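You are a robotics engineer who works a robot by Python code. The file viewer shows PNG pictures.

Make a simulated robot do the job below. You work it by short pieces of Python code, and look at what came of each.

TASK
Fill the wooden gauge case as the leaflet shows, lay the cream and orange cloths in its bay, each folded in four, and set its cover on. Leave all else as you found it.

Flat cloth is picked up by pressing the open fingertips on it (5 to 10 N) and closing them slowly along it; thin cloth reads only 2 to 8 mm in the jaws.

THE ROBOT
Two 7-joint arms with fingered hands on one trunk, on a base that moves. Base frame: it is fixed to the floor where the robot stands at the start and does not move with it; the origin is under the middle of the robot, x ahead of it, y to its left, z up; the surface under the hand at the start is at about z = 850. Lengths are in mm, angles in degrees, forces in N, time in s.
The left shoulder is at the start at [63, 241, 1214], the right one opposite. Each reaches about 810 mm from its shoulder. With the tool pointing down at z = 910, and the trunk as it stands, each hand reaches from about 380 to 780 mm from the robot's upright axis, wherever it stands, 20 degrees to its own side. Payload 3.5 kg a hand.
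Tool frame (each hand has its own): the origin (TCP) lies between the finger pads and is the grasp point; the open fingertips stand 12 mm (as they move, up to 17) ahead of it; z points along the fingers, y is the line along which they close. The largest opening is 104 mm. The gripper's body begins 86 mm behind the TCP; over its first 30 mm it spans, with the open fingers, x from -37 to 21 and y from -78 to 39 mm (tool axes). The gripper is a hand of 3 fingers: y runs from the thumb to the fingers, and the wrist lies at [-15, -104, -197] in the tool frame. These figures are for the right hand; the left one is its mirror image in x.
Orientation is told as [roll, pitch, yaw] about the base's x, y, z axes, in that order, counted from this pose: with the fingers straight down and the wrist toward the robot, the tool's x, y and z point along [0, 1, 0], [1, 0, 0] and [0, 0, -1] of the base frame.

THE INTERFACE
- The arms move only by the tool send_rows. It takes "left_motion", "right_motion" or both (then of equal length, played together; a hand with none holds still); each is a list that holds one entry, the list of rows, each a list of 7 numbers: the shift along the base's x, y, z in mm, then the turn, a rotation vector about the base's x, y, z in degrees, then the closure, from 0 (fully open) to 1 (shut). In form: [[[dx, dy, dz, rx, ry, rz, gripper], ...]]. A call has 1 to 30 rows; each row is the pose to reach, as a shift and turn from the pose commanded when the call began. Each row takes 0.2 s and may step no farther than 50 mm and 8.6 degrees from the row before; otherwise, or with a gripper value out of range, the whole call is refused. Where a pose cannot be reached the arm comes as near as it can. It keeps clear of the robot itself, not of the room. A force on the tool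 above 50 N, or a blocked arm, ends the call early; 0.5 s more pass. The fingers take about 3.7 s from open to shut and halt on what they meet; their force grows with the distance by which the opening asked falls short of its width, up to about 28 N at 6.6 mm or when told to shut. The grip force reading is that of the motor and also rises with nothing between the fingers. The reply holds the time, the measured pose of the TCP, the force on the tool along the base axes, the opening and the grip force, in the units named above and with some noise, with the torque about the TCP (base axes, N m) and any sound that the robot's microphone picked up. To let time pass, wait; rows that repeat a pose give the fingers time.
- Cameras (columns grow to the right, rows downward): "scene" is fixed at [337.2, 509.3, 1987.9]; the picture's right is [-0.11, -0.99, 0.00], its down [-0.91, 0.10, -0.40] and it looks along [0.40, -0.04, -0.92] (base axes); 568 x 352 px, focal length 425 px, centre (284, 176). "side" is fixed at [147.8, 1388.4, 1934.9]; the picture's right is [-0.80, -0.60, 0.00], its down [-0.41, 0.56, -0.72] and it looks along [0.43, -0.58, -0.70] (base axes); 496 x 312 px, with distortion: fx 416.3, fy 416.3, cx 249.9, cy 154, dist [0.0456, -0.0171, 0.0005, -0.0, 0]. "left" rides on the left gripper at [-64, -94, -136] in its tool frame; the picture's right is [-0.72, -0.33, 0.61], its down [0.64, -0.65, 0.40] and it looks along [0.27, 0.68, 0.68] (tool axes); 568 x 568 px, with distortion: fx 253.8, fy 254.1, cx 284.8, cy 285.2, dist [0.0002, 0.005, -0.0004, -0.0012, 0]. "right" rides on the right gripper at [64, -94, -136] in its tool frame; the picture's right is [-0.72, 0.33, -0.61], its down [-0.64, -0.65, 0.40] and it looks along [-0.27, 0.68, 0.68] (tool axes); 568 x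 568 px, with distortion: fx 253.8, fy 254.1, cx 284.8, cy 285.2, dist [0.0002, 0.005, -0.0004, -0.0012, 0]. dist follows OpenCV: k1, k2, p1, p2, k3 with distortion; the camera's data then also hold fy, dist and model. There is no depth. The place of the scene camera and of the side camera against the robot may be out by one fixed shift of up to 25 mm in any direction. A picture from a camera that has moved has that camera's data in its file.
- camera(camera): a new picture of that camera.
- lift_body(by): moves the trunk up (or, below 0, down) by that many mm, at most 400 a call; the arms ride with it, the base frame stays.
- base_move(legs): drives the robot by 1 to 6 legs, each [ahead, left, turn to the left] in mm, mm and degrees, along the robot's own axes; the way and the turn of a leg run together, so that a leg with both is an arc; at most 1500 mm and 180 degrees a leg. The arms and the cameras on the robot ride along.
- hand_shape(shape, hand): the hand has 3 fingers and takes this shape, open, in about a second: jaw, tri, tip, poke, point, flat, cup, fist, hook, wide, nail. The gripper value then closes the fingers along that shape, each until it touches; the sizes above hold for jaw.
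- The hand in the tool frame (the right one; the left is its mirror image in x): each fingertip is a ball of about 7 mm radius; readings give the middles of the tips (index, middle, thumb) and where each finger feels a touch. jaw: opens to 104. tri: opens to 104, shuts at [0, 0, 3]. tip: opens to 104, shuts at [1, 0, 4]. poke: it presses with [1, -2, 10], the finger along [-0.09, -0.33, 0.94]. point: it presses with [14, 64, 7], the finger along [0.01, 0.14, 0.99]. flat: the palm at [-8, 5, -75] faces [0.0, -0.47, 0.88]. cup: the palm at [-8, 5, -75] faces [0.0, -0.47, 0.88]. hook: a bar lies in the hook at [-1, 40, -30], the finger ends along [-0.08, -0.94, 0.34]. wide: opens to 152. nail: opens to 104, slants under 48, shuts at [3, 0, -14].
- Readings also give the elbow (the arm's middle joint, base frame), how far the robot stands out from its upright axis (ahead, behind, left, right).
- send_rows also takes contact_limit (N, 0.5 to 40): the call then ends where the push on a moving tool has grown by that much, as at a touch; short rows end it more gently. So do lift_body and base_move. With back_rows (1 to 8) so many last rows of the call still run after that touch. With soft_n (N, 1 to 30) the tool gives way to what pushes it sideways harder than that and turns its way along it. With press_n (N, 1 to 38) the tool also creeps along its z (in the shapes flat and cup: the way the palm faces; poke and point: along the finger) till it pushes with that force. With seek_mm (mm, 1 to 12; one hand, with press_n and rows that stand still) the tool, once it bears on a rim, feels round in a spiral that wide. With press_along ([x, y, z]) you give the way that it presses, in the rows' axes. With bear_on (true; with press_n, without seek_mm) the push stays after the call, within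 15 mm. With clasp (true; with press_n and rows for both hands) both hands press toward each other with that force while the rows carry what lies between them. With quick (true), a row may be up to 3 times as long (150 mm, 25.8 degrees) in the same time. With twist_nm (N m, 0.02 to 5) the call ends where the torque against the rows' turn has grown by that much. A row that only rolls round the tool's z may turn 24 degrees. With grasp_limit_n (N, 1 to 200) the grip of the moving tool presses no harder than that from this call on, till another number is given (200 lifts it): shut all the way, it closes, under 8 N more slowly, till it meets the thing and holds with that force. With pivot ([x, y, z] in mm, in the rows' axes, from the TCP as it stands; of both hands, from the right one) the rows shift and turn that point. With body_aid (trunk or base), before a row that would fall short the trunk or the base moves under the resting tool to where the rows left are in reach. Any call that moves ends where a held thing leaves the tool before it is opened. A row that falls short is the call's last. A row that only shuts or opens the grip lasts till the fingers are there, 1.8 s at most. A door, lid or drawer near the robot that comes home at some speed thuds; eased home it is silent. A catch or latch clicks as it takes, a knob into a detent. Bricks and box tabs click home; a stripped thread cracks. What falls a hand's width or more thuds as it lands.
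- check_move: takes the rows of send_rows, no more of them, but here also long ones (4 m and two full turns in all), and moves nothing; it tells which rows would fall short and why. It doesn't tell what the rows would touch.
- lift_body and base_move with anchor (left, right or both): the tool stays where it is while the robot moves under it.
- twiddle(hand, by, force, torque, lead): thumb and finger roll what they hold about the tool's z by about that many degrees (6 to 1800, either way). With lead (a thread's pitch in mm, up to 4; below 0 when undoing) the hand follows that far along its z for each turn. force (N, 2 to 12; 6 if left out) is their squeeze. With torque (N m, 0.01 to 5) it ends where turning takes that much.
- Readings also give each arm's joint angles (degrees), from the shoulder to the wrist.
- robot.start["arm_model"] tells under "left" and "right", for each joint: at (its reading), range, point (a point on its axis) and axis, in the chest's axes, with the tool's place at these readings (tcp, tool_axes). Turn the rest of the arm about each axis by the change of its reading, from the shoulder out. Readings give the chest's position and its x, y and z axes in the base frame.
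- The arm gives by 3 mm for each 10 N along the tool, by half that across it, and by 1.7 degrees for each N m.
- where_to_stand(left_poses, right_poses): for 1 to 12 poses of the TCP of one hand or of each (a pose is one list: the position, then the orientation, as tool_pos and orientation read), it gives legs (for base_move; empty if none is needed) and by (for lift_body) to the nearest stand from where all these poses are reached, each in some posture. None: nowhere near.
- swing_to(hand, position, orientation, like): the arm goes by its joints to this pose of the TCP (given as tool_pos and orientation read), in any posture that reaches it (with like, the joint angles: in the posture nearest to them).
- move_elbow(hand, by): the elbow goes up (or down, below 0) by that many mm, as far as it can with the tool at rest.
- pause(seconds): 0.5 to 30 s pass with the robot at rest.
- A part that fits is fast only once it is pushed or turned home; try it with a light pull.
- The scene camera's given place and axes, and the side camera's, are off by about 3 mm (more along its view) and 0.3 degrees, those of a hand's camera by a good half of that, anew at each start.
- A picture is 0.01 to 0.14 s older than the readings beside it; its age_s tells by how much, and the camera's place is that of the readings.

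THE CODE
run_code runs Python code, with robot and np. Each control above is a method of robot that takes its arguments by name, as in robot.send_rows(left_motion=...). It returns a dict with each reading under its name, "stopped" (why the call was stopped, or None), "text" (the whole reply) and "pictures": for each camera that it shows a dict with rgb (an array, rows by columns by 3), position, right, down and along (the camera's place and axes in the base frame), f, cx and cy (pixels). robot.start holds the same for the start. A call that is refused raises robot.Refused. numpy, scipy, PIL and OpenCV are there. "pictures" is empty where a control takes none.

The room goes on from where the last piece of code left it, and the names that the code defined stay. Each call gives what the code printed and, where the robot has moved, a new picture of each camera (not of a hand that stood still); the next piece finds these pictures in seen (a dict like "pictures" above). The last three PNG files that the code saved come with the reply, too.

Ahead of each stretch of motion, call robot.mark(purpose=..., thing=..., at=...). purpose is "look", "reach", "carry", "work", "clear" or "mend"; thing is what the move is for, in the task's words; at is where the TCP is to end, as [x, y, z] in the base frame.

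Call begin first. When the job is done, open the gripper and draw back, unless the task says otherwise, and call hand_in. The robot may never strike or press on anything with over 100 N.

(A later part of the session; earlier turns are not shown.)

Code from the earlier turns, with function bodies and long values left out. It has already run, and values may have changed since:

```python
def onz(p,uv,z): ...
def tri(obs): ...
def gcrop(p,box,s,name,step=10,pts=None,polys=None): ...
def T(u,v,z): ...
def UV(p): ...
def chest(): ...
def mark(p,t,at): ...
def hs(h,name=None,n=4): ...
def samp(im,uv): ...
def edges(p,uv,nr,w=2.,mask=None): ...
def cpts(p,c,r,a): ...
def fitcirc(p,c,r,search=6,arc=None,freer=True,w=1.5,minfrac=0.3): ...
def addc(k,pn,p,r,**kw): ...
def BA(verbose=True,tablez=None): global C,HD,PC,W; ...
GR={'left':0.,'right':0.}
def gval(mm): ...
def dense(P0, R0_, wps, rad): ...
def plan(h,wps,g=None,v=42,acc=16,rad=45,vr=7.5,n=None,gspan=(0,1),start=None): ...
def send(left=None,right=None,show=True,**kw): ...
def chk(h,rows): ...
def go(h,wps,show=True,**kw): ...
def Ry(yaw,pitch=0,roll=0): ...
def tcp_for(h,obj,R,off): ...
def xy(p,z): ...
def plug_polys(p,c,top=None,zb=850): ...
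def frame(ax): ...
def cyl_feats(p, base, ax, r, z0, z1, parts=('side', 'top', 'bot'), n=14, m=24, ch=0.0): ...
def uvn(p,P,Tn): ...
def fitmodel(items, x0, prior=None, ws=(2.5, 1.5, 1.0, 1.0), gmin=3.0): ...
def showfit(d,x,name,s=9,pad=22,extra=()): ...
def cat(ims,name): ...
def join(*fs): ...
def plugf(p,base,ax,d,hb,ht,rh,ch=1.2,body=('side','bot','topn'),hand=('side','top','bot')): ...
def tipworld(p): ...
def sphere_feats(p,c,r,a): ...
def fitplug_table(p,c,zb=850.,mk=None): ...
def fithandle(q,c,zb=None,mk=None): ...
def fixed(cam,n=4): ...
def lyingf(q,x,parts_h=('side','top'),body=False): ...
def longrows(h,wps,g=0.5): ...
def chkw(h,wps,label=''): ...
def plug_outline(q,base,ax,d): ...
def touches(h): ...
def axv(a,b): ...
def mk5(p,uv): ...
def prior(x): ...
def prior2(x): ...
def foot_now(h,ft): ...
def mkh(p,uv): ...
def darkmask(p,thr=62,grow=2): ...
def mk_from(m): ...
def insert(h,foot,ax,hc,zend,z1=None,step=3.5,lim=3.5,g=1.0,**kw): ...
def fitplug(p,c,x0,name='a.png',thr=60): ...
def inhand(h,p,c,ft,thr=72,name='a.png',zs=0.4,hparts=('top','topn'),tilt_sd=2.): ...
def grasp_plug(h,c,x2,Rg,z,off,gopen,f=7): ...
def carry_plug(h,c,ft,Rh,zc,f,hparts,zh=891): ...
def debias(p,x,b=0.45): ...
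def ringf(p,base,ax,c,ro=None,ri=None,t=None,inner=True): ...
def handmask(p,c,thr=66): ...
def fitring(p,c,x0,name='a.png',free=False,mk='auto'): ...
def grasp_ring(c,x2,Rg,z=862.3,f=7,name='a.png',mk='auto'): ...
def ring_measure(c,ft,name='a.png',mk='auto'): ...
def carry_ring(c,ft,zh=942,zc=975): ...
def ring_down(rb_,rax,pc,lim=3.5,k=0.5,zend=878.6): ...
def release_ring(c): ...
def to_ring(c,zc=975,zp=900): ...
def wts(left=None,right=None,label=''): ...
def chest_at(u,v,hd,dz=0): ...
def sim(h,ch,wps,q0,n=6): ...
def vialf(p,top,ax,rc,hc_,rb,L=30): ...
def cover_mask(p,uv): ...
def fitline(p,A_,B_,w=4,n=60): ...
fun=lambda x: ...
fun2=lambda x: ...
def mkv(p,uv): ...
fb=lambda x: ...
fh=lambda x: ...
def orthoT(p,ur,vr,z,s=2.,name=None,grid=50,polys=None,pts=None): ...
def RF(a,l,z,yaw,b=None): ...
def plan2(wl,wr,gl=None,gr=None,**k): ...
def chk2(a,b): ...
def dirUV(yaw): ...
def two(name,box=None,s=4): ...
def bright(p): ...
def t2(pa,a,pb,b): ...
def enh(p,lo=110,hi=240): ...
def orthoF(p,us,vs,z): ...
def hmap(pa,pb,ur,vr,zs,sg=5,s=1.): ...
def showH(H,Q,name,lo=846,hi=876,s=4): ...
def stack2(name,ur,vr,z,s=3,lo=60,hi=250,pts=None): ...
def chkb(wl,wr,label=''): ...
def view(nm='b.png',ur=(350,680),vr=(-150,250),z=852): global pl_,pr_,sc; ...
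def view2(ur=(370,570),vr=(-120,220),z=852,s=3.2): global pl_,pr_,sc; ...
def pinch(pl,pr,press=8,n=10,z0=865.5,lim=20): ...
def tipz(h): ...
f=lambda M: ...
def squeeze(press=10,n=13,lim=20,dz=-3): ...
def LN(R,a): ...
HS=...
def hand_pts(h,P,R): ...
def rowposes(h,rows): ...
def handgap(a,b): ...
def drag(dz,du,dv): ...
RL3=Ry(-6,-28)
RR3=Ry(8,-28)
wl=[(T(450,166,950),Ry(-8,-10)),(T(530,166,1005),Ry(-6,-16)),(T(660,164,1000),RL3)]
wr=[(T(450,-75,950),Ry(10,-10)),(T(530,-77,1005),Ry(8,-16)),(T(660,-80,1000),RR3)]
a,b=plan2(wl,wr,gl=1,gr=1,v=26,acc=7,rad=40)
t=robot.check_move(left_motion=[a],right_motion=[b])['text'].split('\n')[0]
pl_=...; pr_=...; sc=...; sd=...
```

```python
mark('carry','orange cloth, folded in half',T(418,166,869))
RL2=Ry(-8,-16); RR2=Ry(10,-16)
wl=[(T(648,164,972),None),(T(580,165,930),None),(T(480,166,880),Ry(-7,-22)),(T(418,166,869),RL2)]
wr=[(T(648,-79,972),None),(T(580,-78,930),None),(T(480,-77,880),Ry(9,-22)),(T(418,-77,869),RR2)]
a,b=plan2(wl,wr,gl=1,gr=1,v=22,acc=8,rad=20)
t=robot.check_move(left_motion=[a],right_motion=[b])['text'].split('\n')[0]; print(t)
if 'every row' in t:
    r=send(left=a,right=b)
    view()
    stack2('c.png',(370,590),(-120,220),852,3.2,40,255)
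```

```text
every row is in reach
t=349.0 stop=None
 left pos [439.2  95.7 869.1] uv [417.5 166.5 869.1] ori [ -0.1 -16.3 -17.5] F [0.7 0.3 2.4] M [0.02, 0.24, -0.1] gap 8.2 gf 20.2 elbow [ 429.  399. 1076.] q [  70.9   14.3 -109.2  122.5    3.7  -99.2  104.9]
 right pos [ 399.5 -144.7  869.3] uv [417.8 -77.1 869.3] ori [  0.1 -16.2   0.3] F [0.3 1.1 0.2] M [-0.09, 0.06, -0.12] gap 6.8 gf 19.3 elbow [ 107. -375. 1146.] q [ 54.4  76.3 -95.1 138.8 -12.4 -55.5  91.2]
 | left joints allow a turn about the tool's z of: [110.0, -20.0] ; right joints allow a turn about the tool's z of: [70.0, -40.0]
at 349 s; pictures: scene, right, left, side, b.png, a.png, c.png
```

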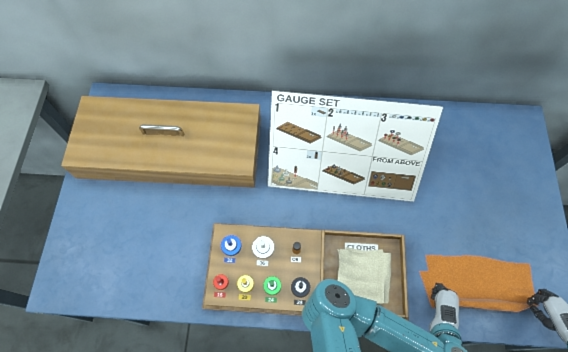

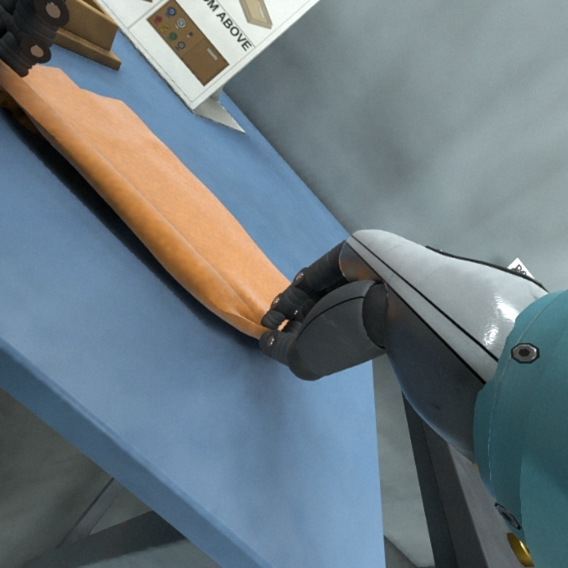

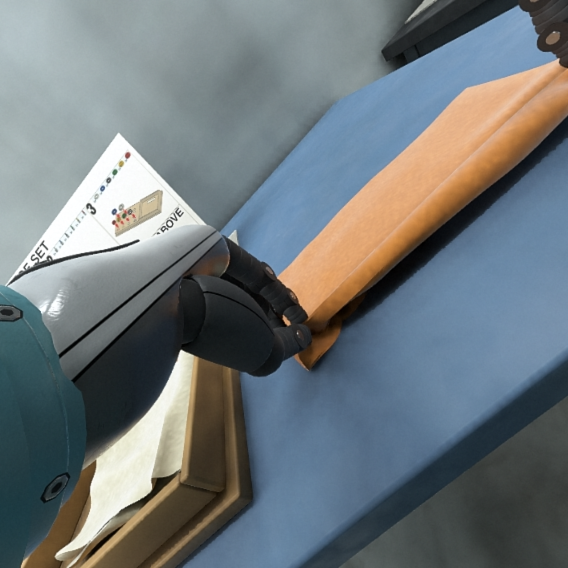

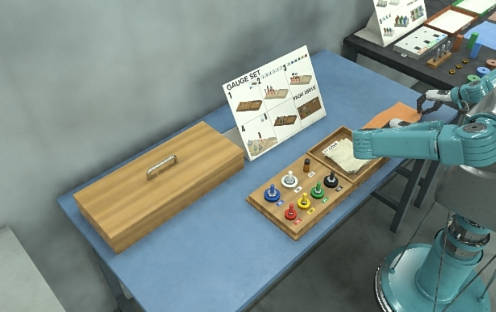

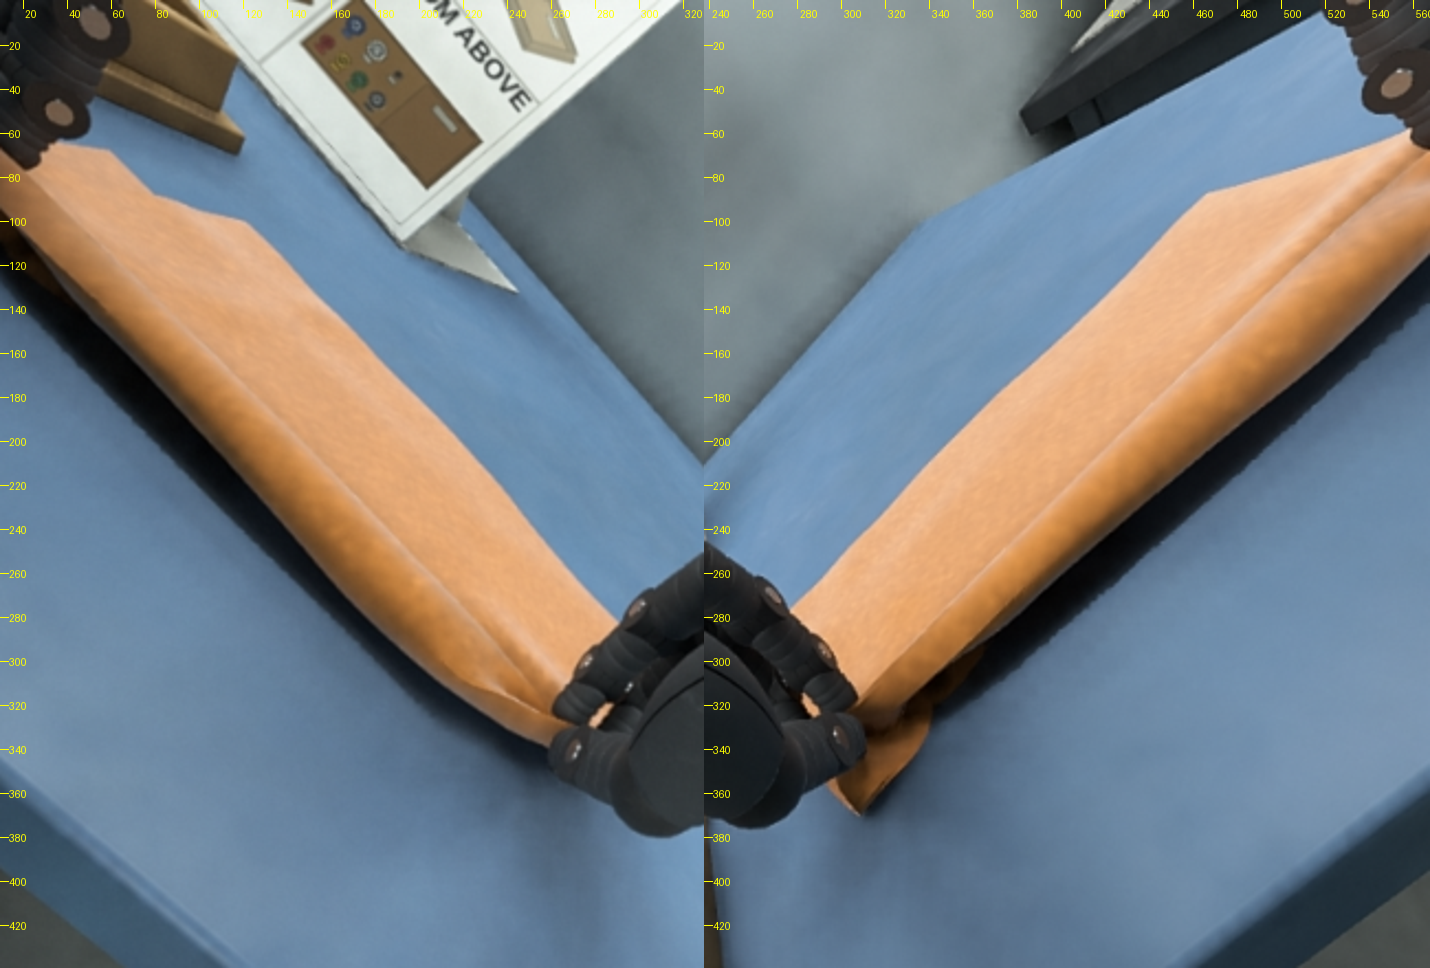

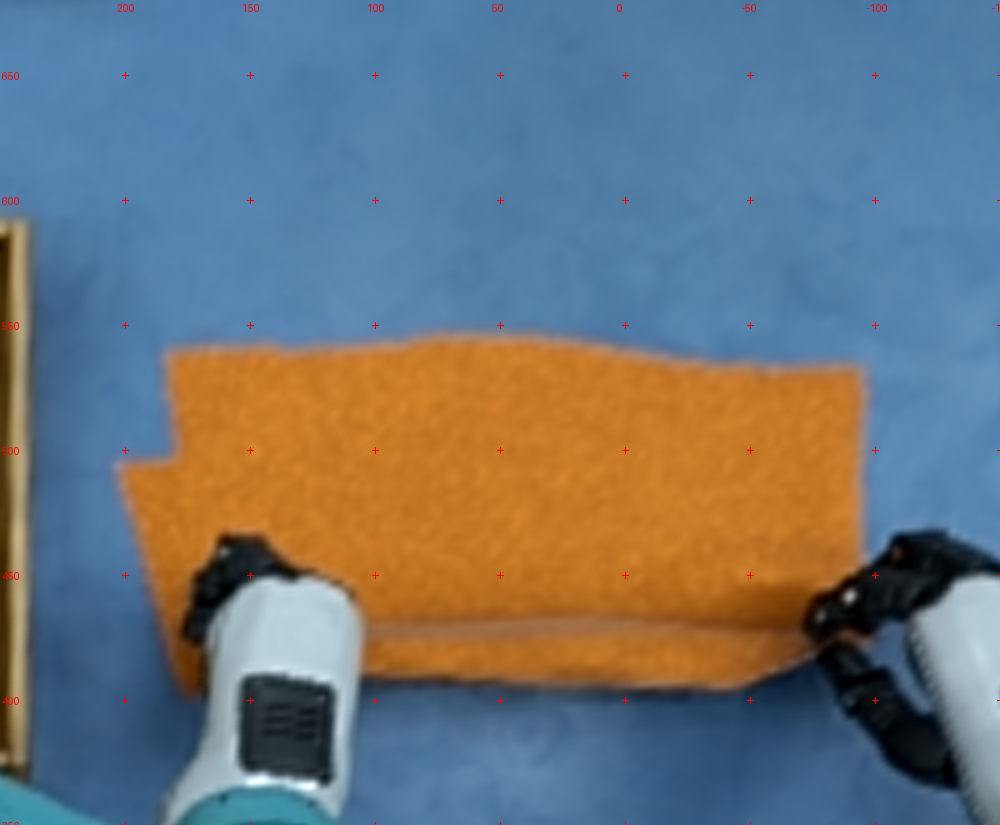

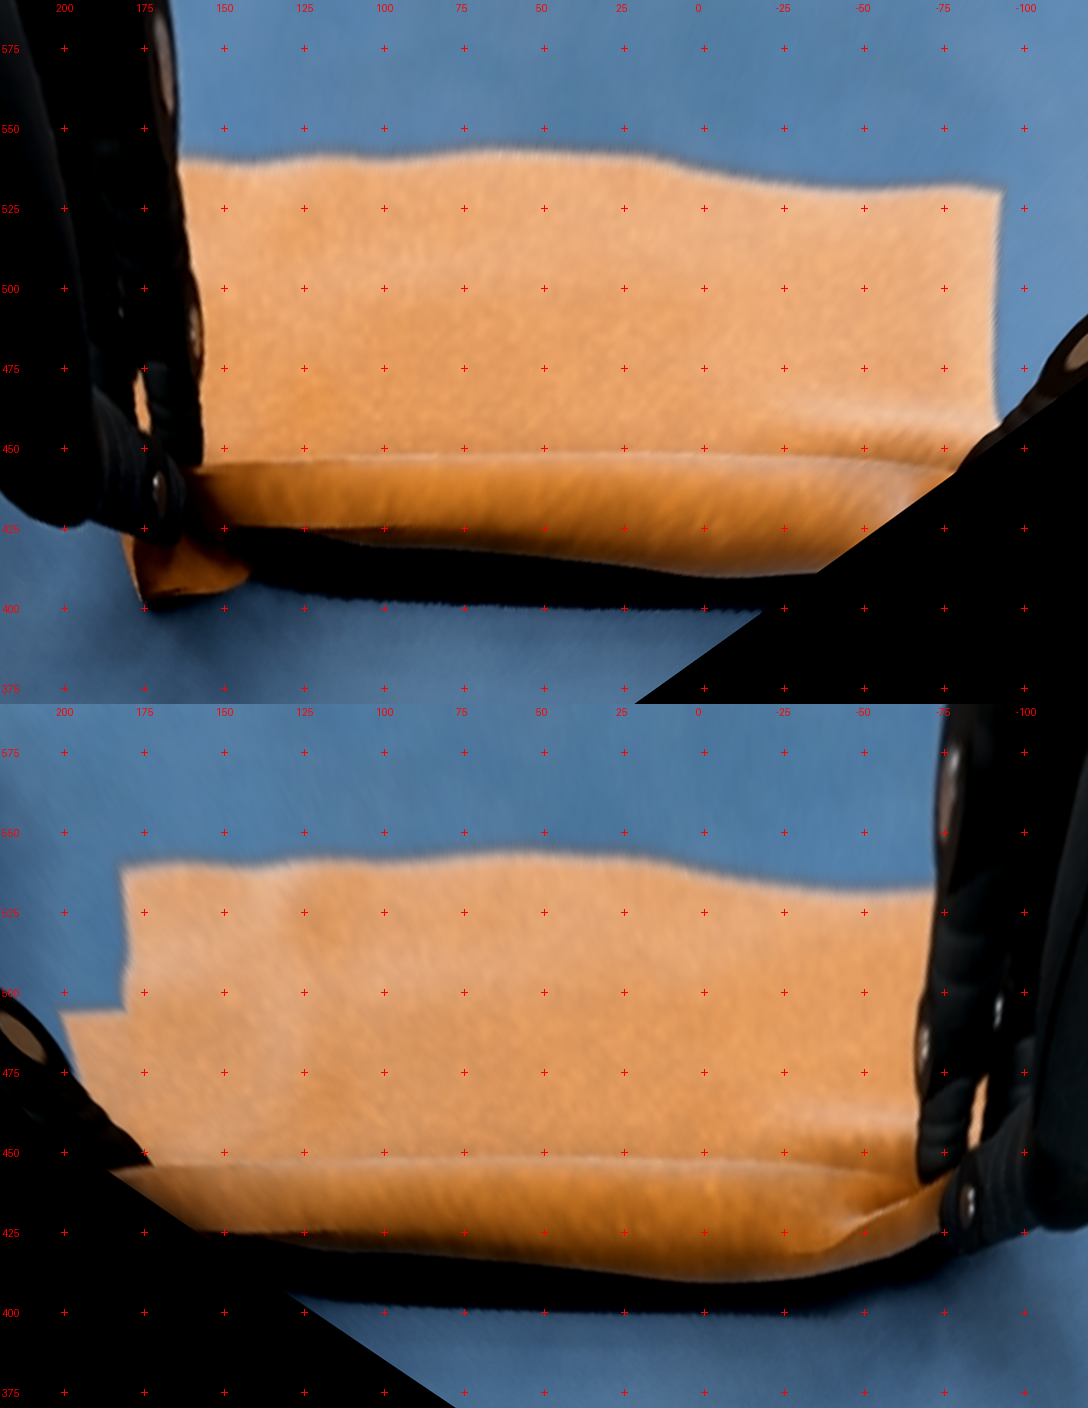

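```python
mark('mend','orange cloth, slack lower layer',T(418,166,869))
RL3=Ry(-4,-48); RR3=Ry(6,-40)
wl=[(T(460,166,950),Ry(-7,-20)),(T(540,165,1003),Ry(-5,-32)),(T(655,164,1000),RL3)]
wr=[(T(460,-77,950),Ry(9,-18)),(T(540,-79,1003),Ry(7,-28)),(T(655,-80,1000),RR3)]
a,b=plan2(wl,wr,gl=1,gr=1,v=26,acc=7,rad=40)
t=robot.check_move(left_motion=[a],right_motion=[b])['text'].split('\n')[0]; print(t, handgap(a,b))
if 'every row' in t:
    r=send(left=a,right=b)
    pl_=hs('left'); pr_=hs('right'); sc=fixed('scene',8); sd=fixed('side',8)
    cat([gcrop(sd,(320,50,400,130),9,None,5),gcrop(sc,(410,170,568,260),6,None,10)],'a.png')
```

```text
every row is in reach [109. 109. 108. 107. 106. 105. 103. 102. 100. 100.  99.  99.  99.  98.  98.]
t=352.3 stop=None
 left pos [673.3  54.  999.1] uv [655.3 163.8 999.1] ori [  0.2 -47.8 -13.5] F [-0.7 -0.5  3.4] M [0.13, 0.45, 0.07] gap 8.2 gf 19.9 elbow [ 453.  385. 1139.] q [  83.2   12.6 -104.4   92.6  -12.4  -78.6  105.5]
 right pos [ 633.3 -186.6  999.6] uv [655.3 -80.1 999.6] ori [ -0.4 -39.7  -3. ] F [0.7 2.3 0.2] M [-0.2, 0.16, -0.31] gap 6.8 gf 19.6 elbow [ 201. -348. 1137.] q [ 68.9  59.1 -80.3 109.   -8.2 -43.6  88.7]
 | left joints allow a turn about the tool's z of: [200.0, -120.0] ; right joints allow a turn about the tool's z of: [140.0, -320.0]
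at 353 s; pictures: scene, right, left, side, a.png
```

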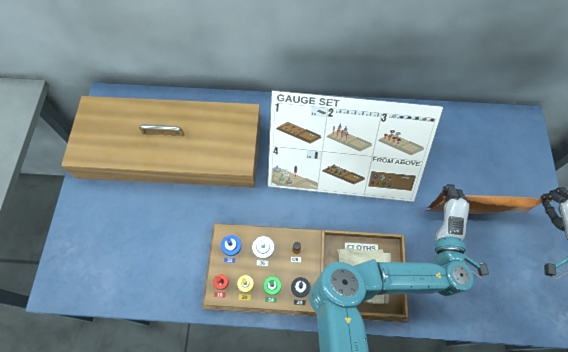

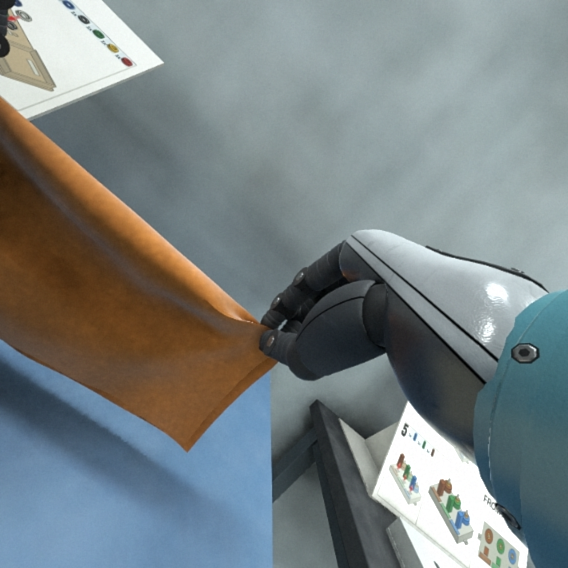

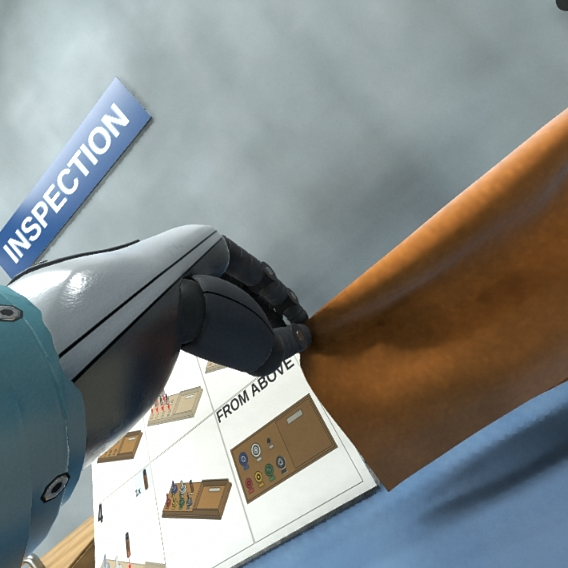

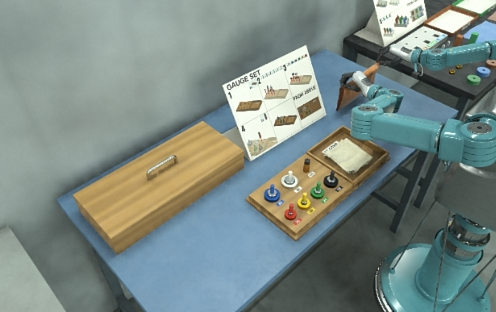

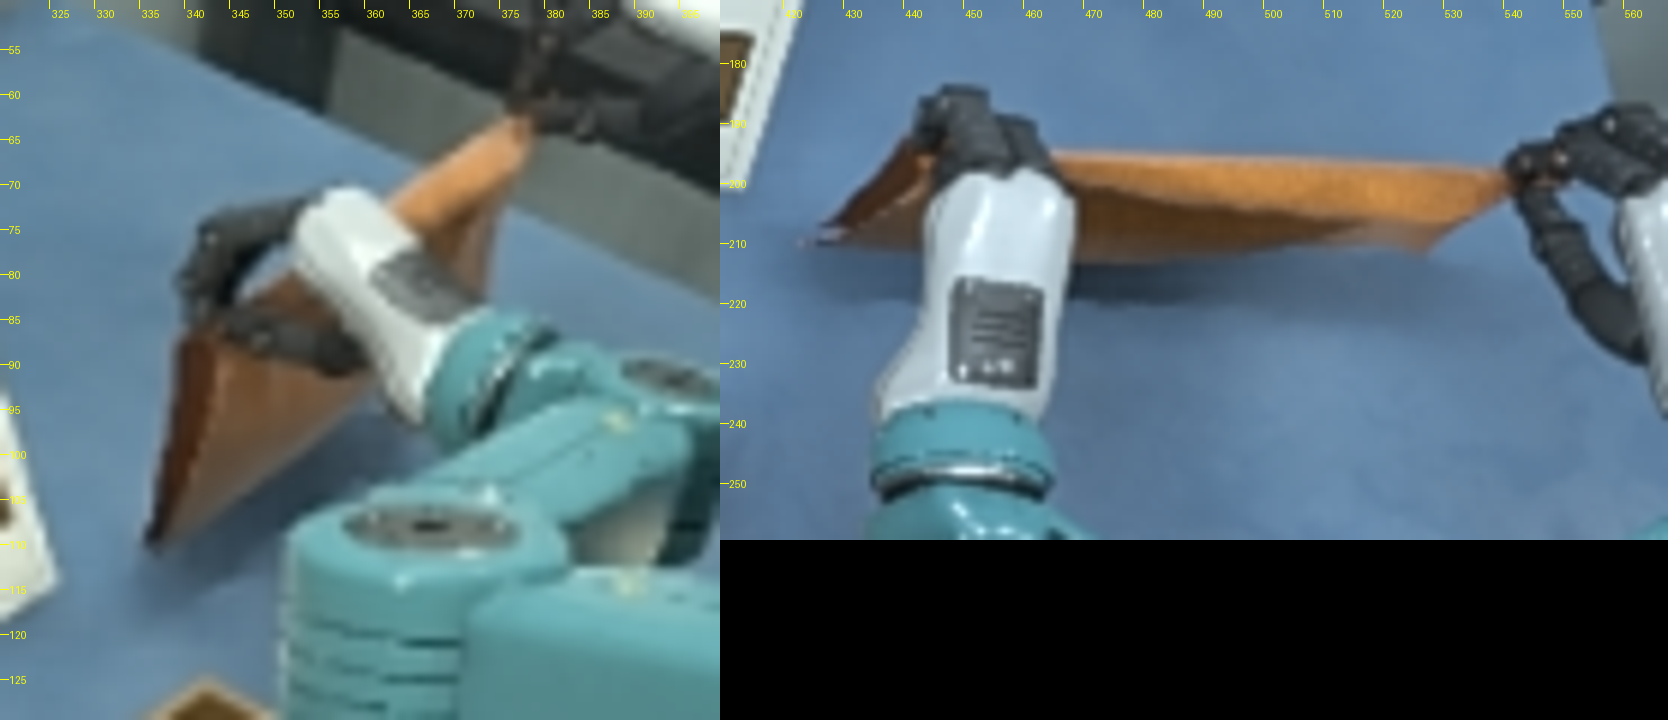

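```python
mark('carry','orange cloth, folded in half',T(434,166,871))
for pe in (-32,-26,-20):
    RL2=Ry(-6,pe); RR2=Ry(8,pe+2)
    wl=[(T(642,164,972),None),(T(590,165,945),None),(T(480,166,885),Ry(-5,-38)),(T(434,166,871),RL2)]
    wr=[(T(642,-80,972),None),(T(590,-79,945),None),(T(480,-78,885),Ry(7,-34)),(T(434,-78,871),RR2)]
    a,b=plan2(wl,wr,gl=1,gr=1,v=20,acc=8,rad=20)
    t=robot.check_move(left_motion=[a],right_motion=[b])['text'].split('\n')[0]; print(pe,t)
    if 'every row' in t: break
low=lambda h,rows:np.round([min(hand_pts(h,P,R)[0][5:,2]-HS[5:,3]) for P,R in rowposes(h,rows)])
print(low('left',a))
if 'every row' in t:
    r=send(left=a,right=b)
    view()
    stack2('c.png',(370,590),(-120,220),852,3.2,40,255)
```

```text
-32 every row is in reach
[977. 966. 952. 942. 933. 924. 917. 909. 901. 894. 886. 879. 875. 872. 870. 869.]
t=356.7 stop=None
 left pos [455.2  92.8 871.4] uv [433.8 166.3 871.4] ori [  0.2 -32.  -15.7] F [-0.4  0.2  2.8] M [0.07, 0.27, -0.03] gap 8.2 gf 19.9 elbow [ 413.   392.1 1048. ] q [  65.5   12.4 -114.6  118.   -17.5 -104.8  106.4]
 right pos [ 415.1 -147.8  871.3] uv [433.7 -77.6 871.3] ori [  0.3 -30.4  -1.5] F [0.9 1.6 0.3] M [-0.13, 0.16, -0.2] gap 6.8 gf 20.0 elbow [  97. -369. 1122.] q [ 39.8  74.  -88.9 134.4 -39.5 -58.5 105.3]
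 | left joints allow a turn about the tool's z of: [120.0, -60.0] ; right joints allow a turn about the tool's z of: [80.0, -60.0]
at 357 s; pictures: scene, right, left, side, b.png, a.png, c.png
```

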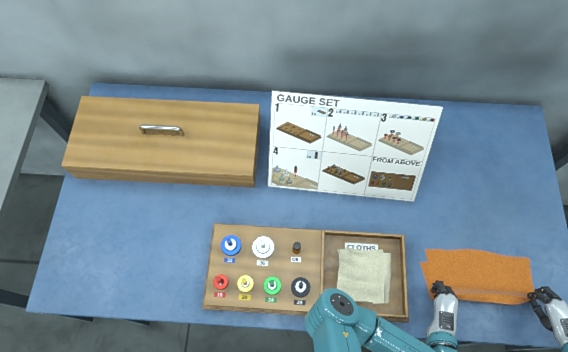

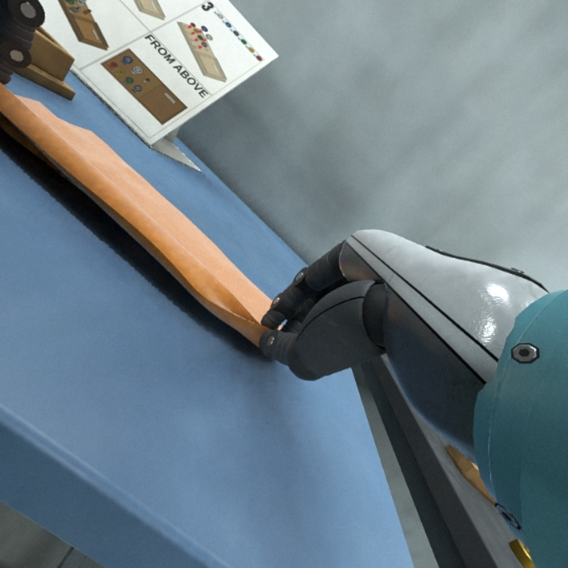

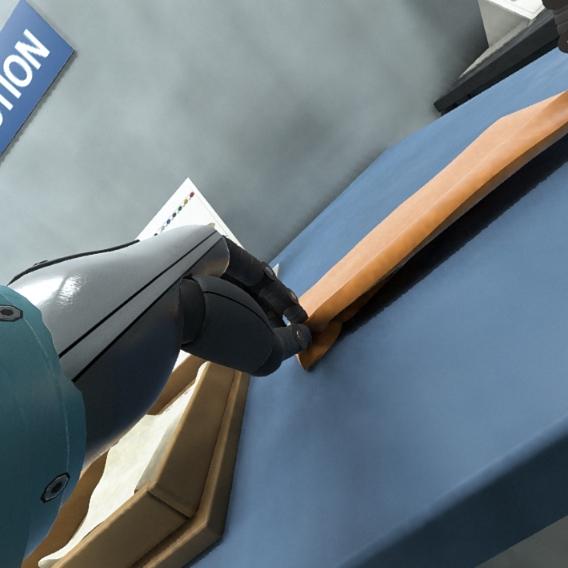

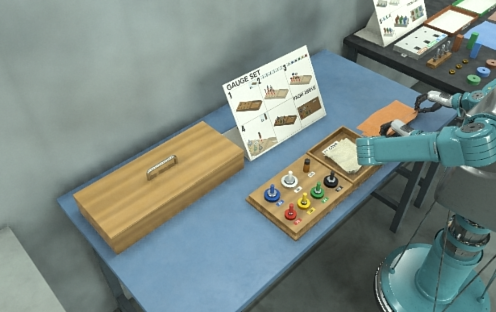

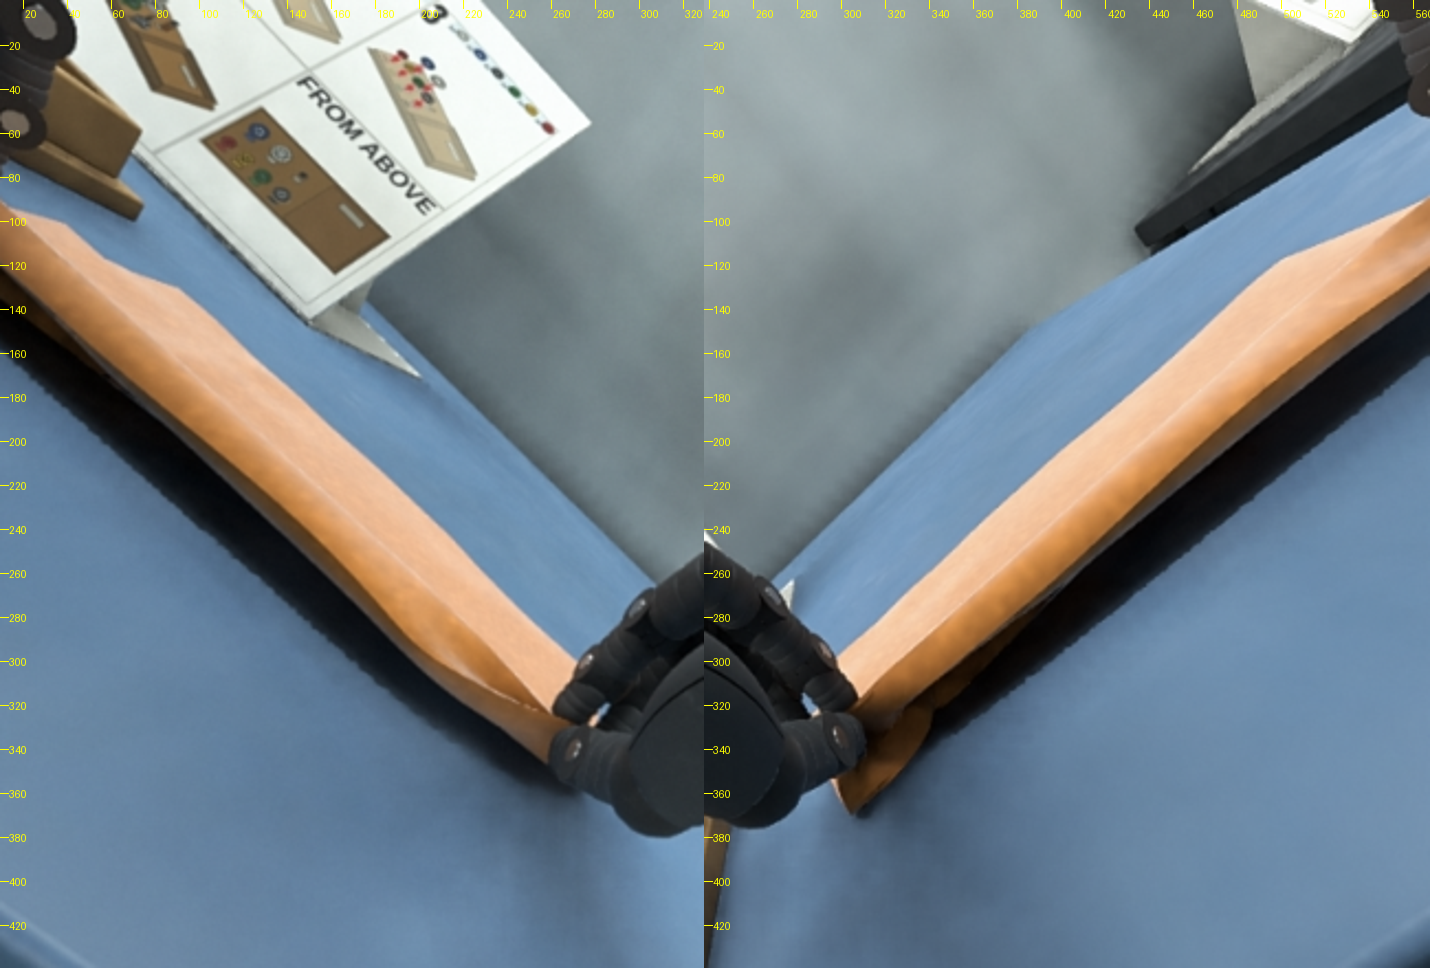

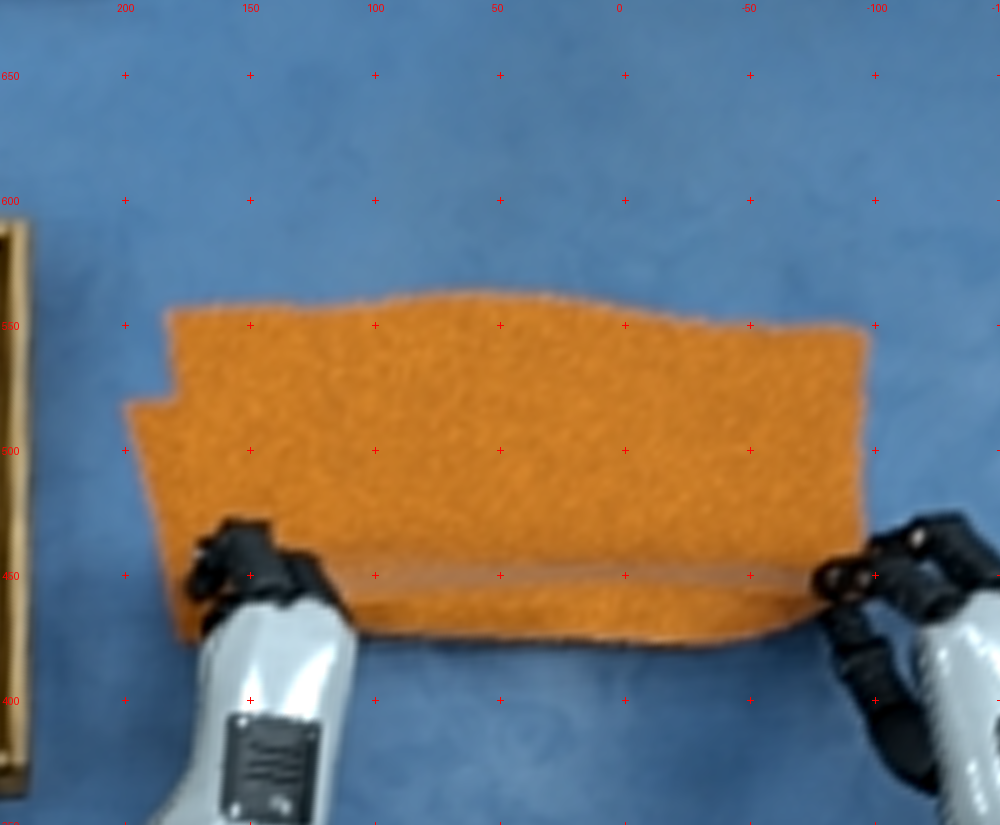

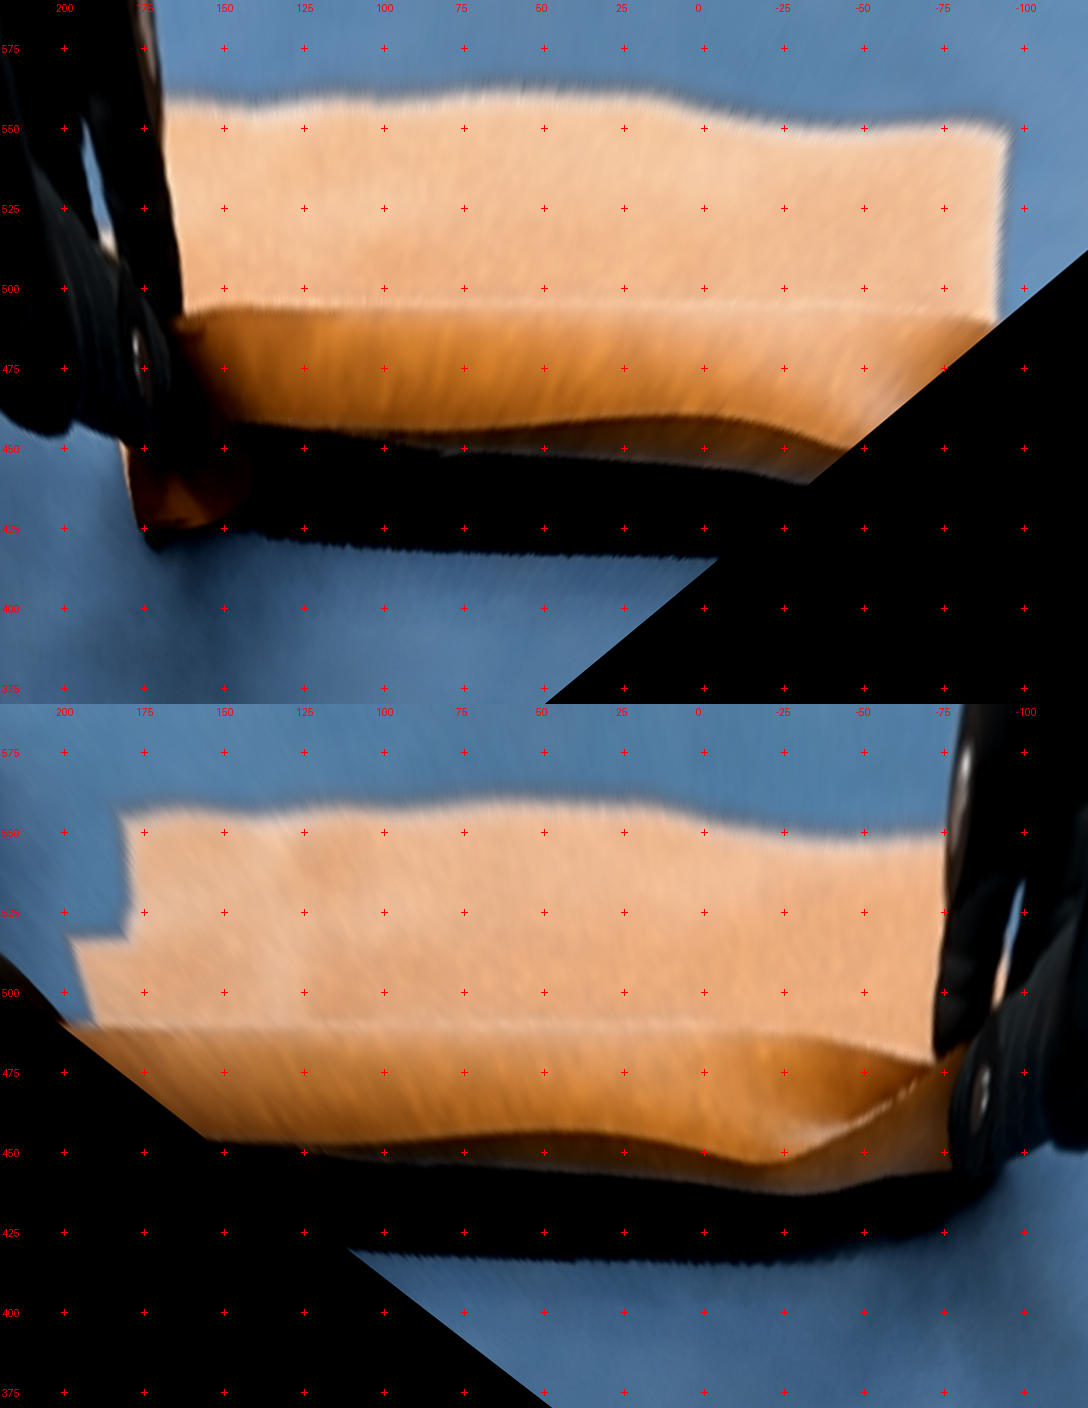

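```python
mark('mend','orange cloth, lower left corner',T(512,172,868))
g=gval(24)
RRc=Ry(72,14)
tip=np.array([6.,19,3.6])   # index tip at this opening
Pc=T(510,191,868)-RRc@tip
print(UV(Pc), UV(Pc+RRc@np.array([-11,19,3.7])), UV(Pc+RRc@np.array([0,-20,3.])))
wr=[(T(432,-78,902),Ry(10,-16)),(T(490,-10,925),Ry(40,0)),(Pc+T(0,-15,28),Ry(70,12)),(Pc,RRc)]
b=plan('right',wr,g=g,v=32,acc=10,rad=22)
b=[[0,0,0.5,0,0,0,g]]*4+b
a=[[0,0,0,0,0,0,1.0]]*len(b)
t=robot.check_move(right_motion=[b])['text'].split('\n')[0]; print(t,handgap(a,b))
```

```text
[510.3 172.4 876.1] [526.2 185.7 867.9] [504.1 153.3 878. ]
every row is in reach [107. 107. 107. 107. 107. 109. 116. 125. 132. 140. 143. 128. 101.  72.  49.  31.  25.  22.  19.  17.]
at 357 s; pictures: scene, side
```

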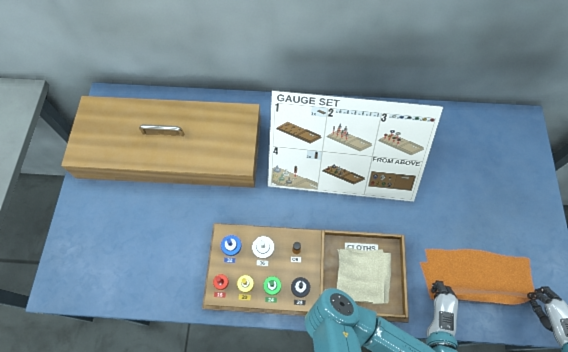

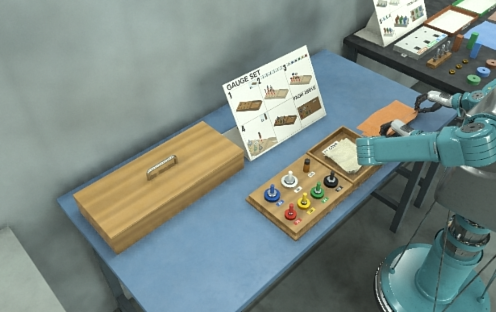

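```python
RRc=Ry(88,14)
Pc=T(510,191,868)-RRc@tip
print(UV(Pc), UV(Pc+RRc@np.array([-11,19,3.7])))
wr=[(T(432,-78,902),Ry(10,-16)),(T(495,-10,925),Ry(45,0)),(Pc+T(0,-15,28),Ry(85,12)),(Pc,RRc)]
b=plan('right',wr,g=g,v=32,acc=10,rad=22)
b=[[0,0,0.5,0,0,0,g]]*4+b
a=[[0,0,0,0,0,0,1.0]]*len(b)
t=robot.check_move(right_motion=[b])['text'].split('\n')[0]; print(t,handgap(a,b))
if 'every row' in t:
    r=send(right=b)
    print(tipz('right'))
    pl_=hs('left'); pr_=hs('right'); sc=fixed('scene',8)
    orthoT(enh(sc,40,240),(380,600),(-130,250),852,2.7,'a.png',grid=25)
    orthoT(enh(pr_,40,250),(420,600),(60,240),852,5,'b.png',grid=25,pts=[tuple(x[:2]) for x in tipz('right')])
```

```text
[515.4 173.2 876.1] [527.  190.4 867.9]
every row is in reach [107. 107. 107. 107. 107. 109. 116. 125. 134. 142. 148. 135. 118.  89.  62.  41.  28.  25.  31.  31.  30.]
t=361.8 stop=None
 right pos [536.6  86.4 876.3] uv [515.1 173.3 876.3] ori [ 0.1 14.3 78.4] F [-0.7  0.4  0.4] M [-0.05, -0.12, -0.01] gap 21.8 gf 0.0 elbow [ 361. -176. 1146.] q [ 83.6  14.7 -94.   77.6  89.3 -59.7 -27. ]
 | right joints allow a turn about the tool's z of: [160.0, -50.0]
[[510.  191.5 867.5]
 [526.6 190.3 867.5]
 [514.5 154.  878.2]]
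at 362 s; pictures: scene, right, side, a.png, b.png
```

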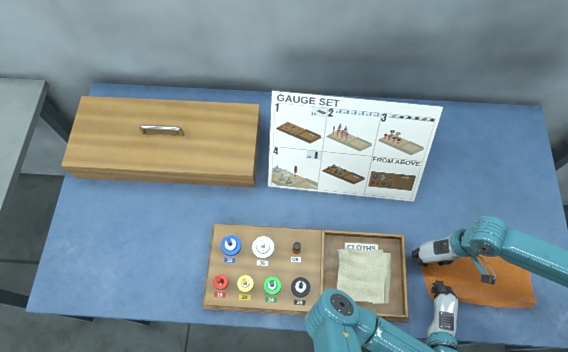

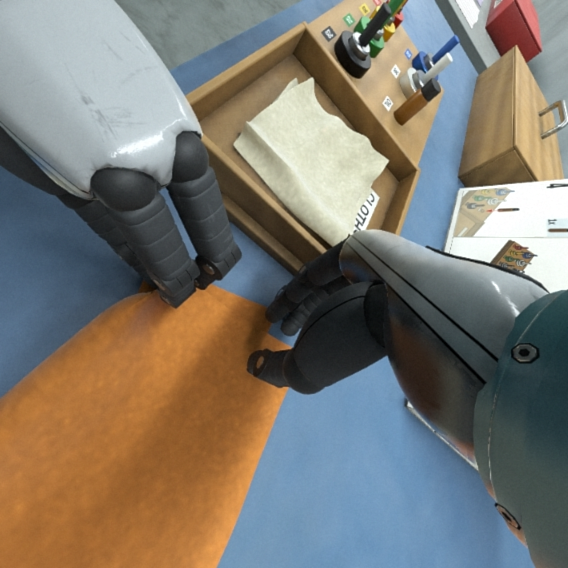

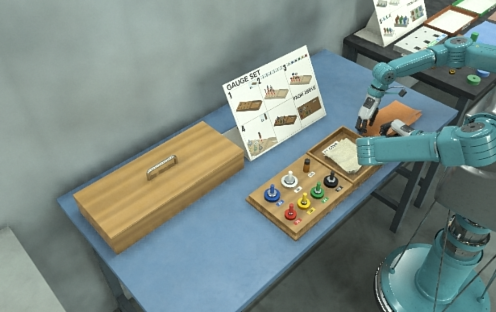

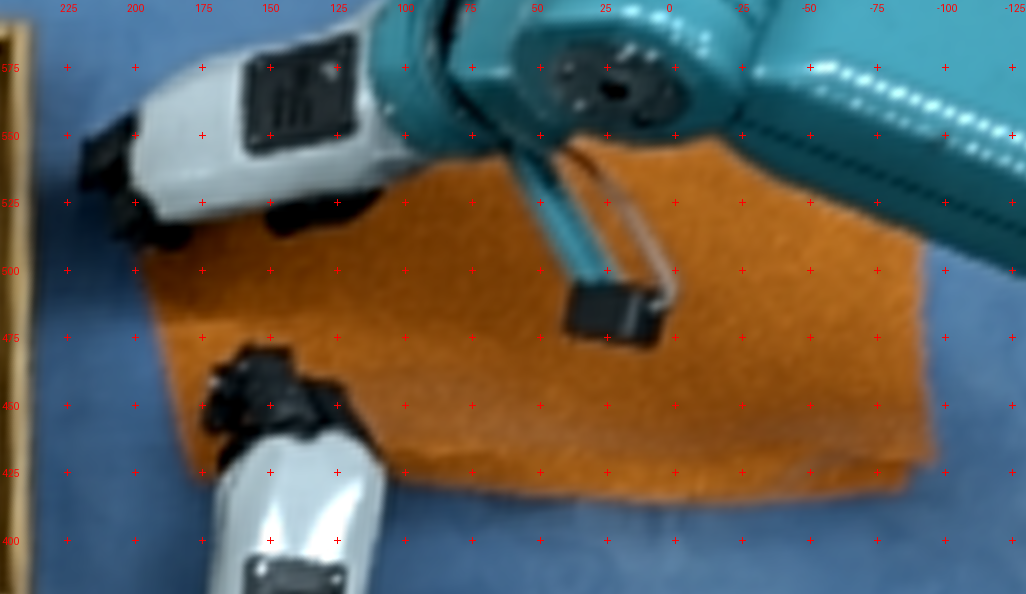

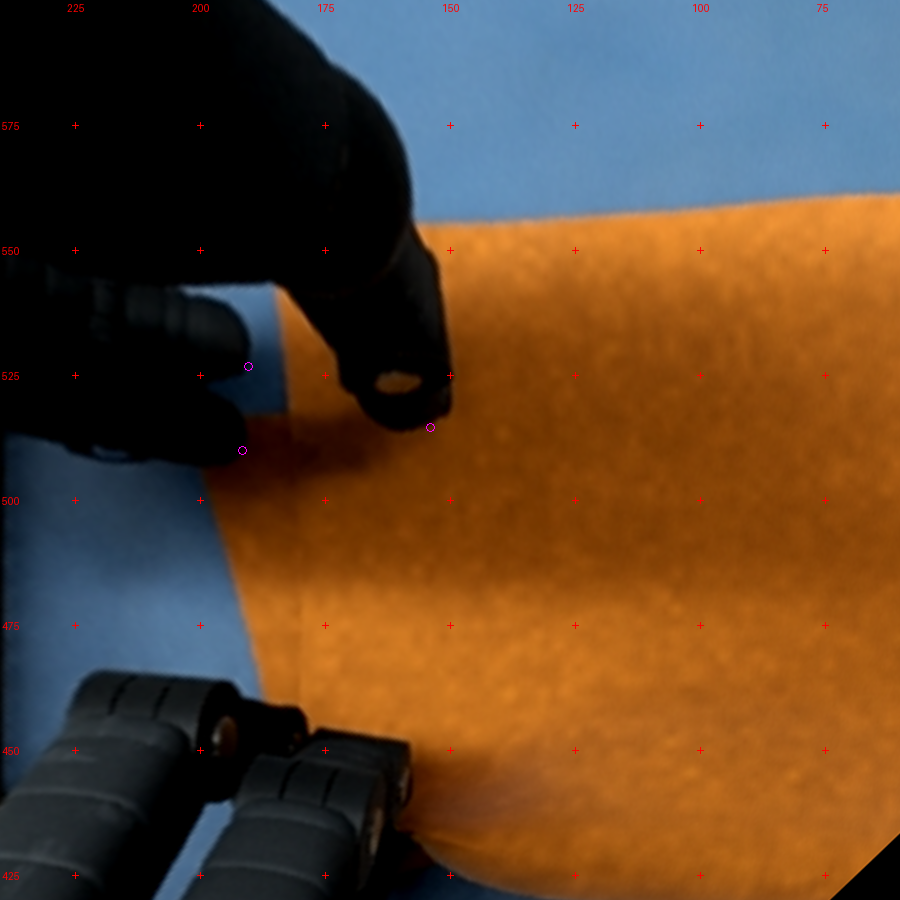

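```python
g=GR['right']
s=np.r_[0,0,0,0,0,[0.5-0.5*np.cos(np.pi*k/6) for k in range(1,7)]]
rows=[]
for i,x in enumerate(s):
    d=T(36*x-1,-1-2*x,-8*min(1,(i+1)/3)); rows.append([float(d[0]),float(d[1]),float(d[2]),0,0,0,g])
r=send(right=rows,press_n=3,press_along=[0,0,-1])
print(tipz('right'))
pl_=hs('left'); pr_=hs('right'); sc=fixed('scene',8)
orthoT(enh(sc,40,240),(380,600),(-130,250),852,2.7,'a.png',grid=25)
orthoT(enh(pr_,40,250),(420,600),(60,240),852,5,'b.png',grid=25,pts=[tuple(x[:2]) for x in tipz('right')])
```

```text
t=364.4 stop=None
 right pos [570.2  77.2 866.8] uv [549.8 169.8 866.8] ori [ 0.2 14.2 78.5] F [-2.6  0.2  3.9] M [0.05, -0.12, 0.02] gap 23.1 gf 0.0 elbow [ 364.9 -155.  1137. ] q [ 81.8  10.7 -91.5  64.8  92.3 -61.2 -37. ]
 | right joints allow a turn about the tool's z of: [150.0, -30.0]
[[544.6 188.  858. ]
 [561.2 186.8 858. ]
 [549.2 150.5 868.7]]
at 364 s; pictures: scene, right, side, a.png, b.png
```

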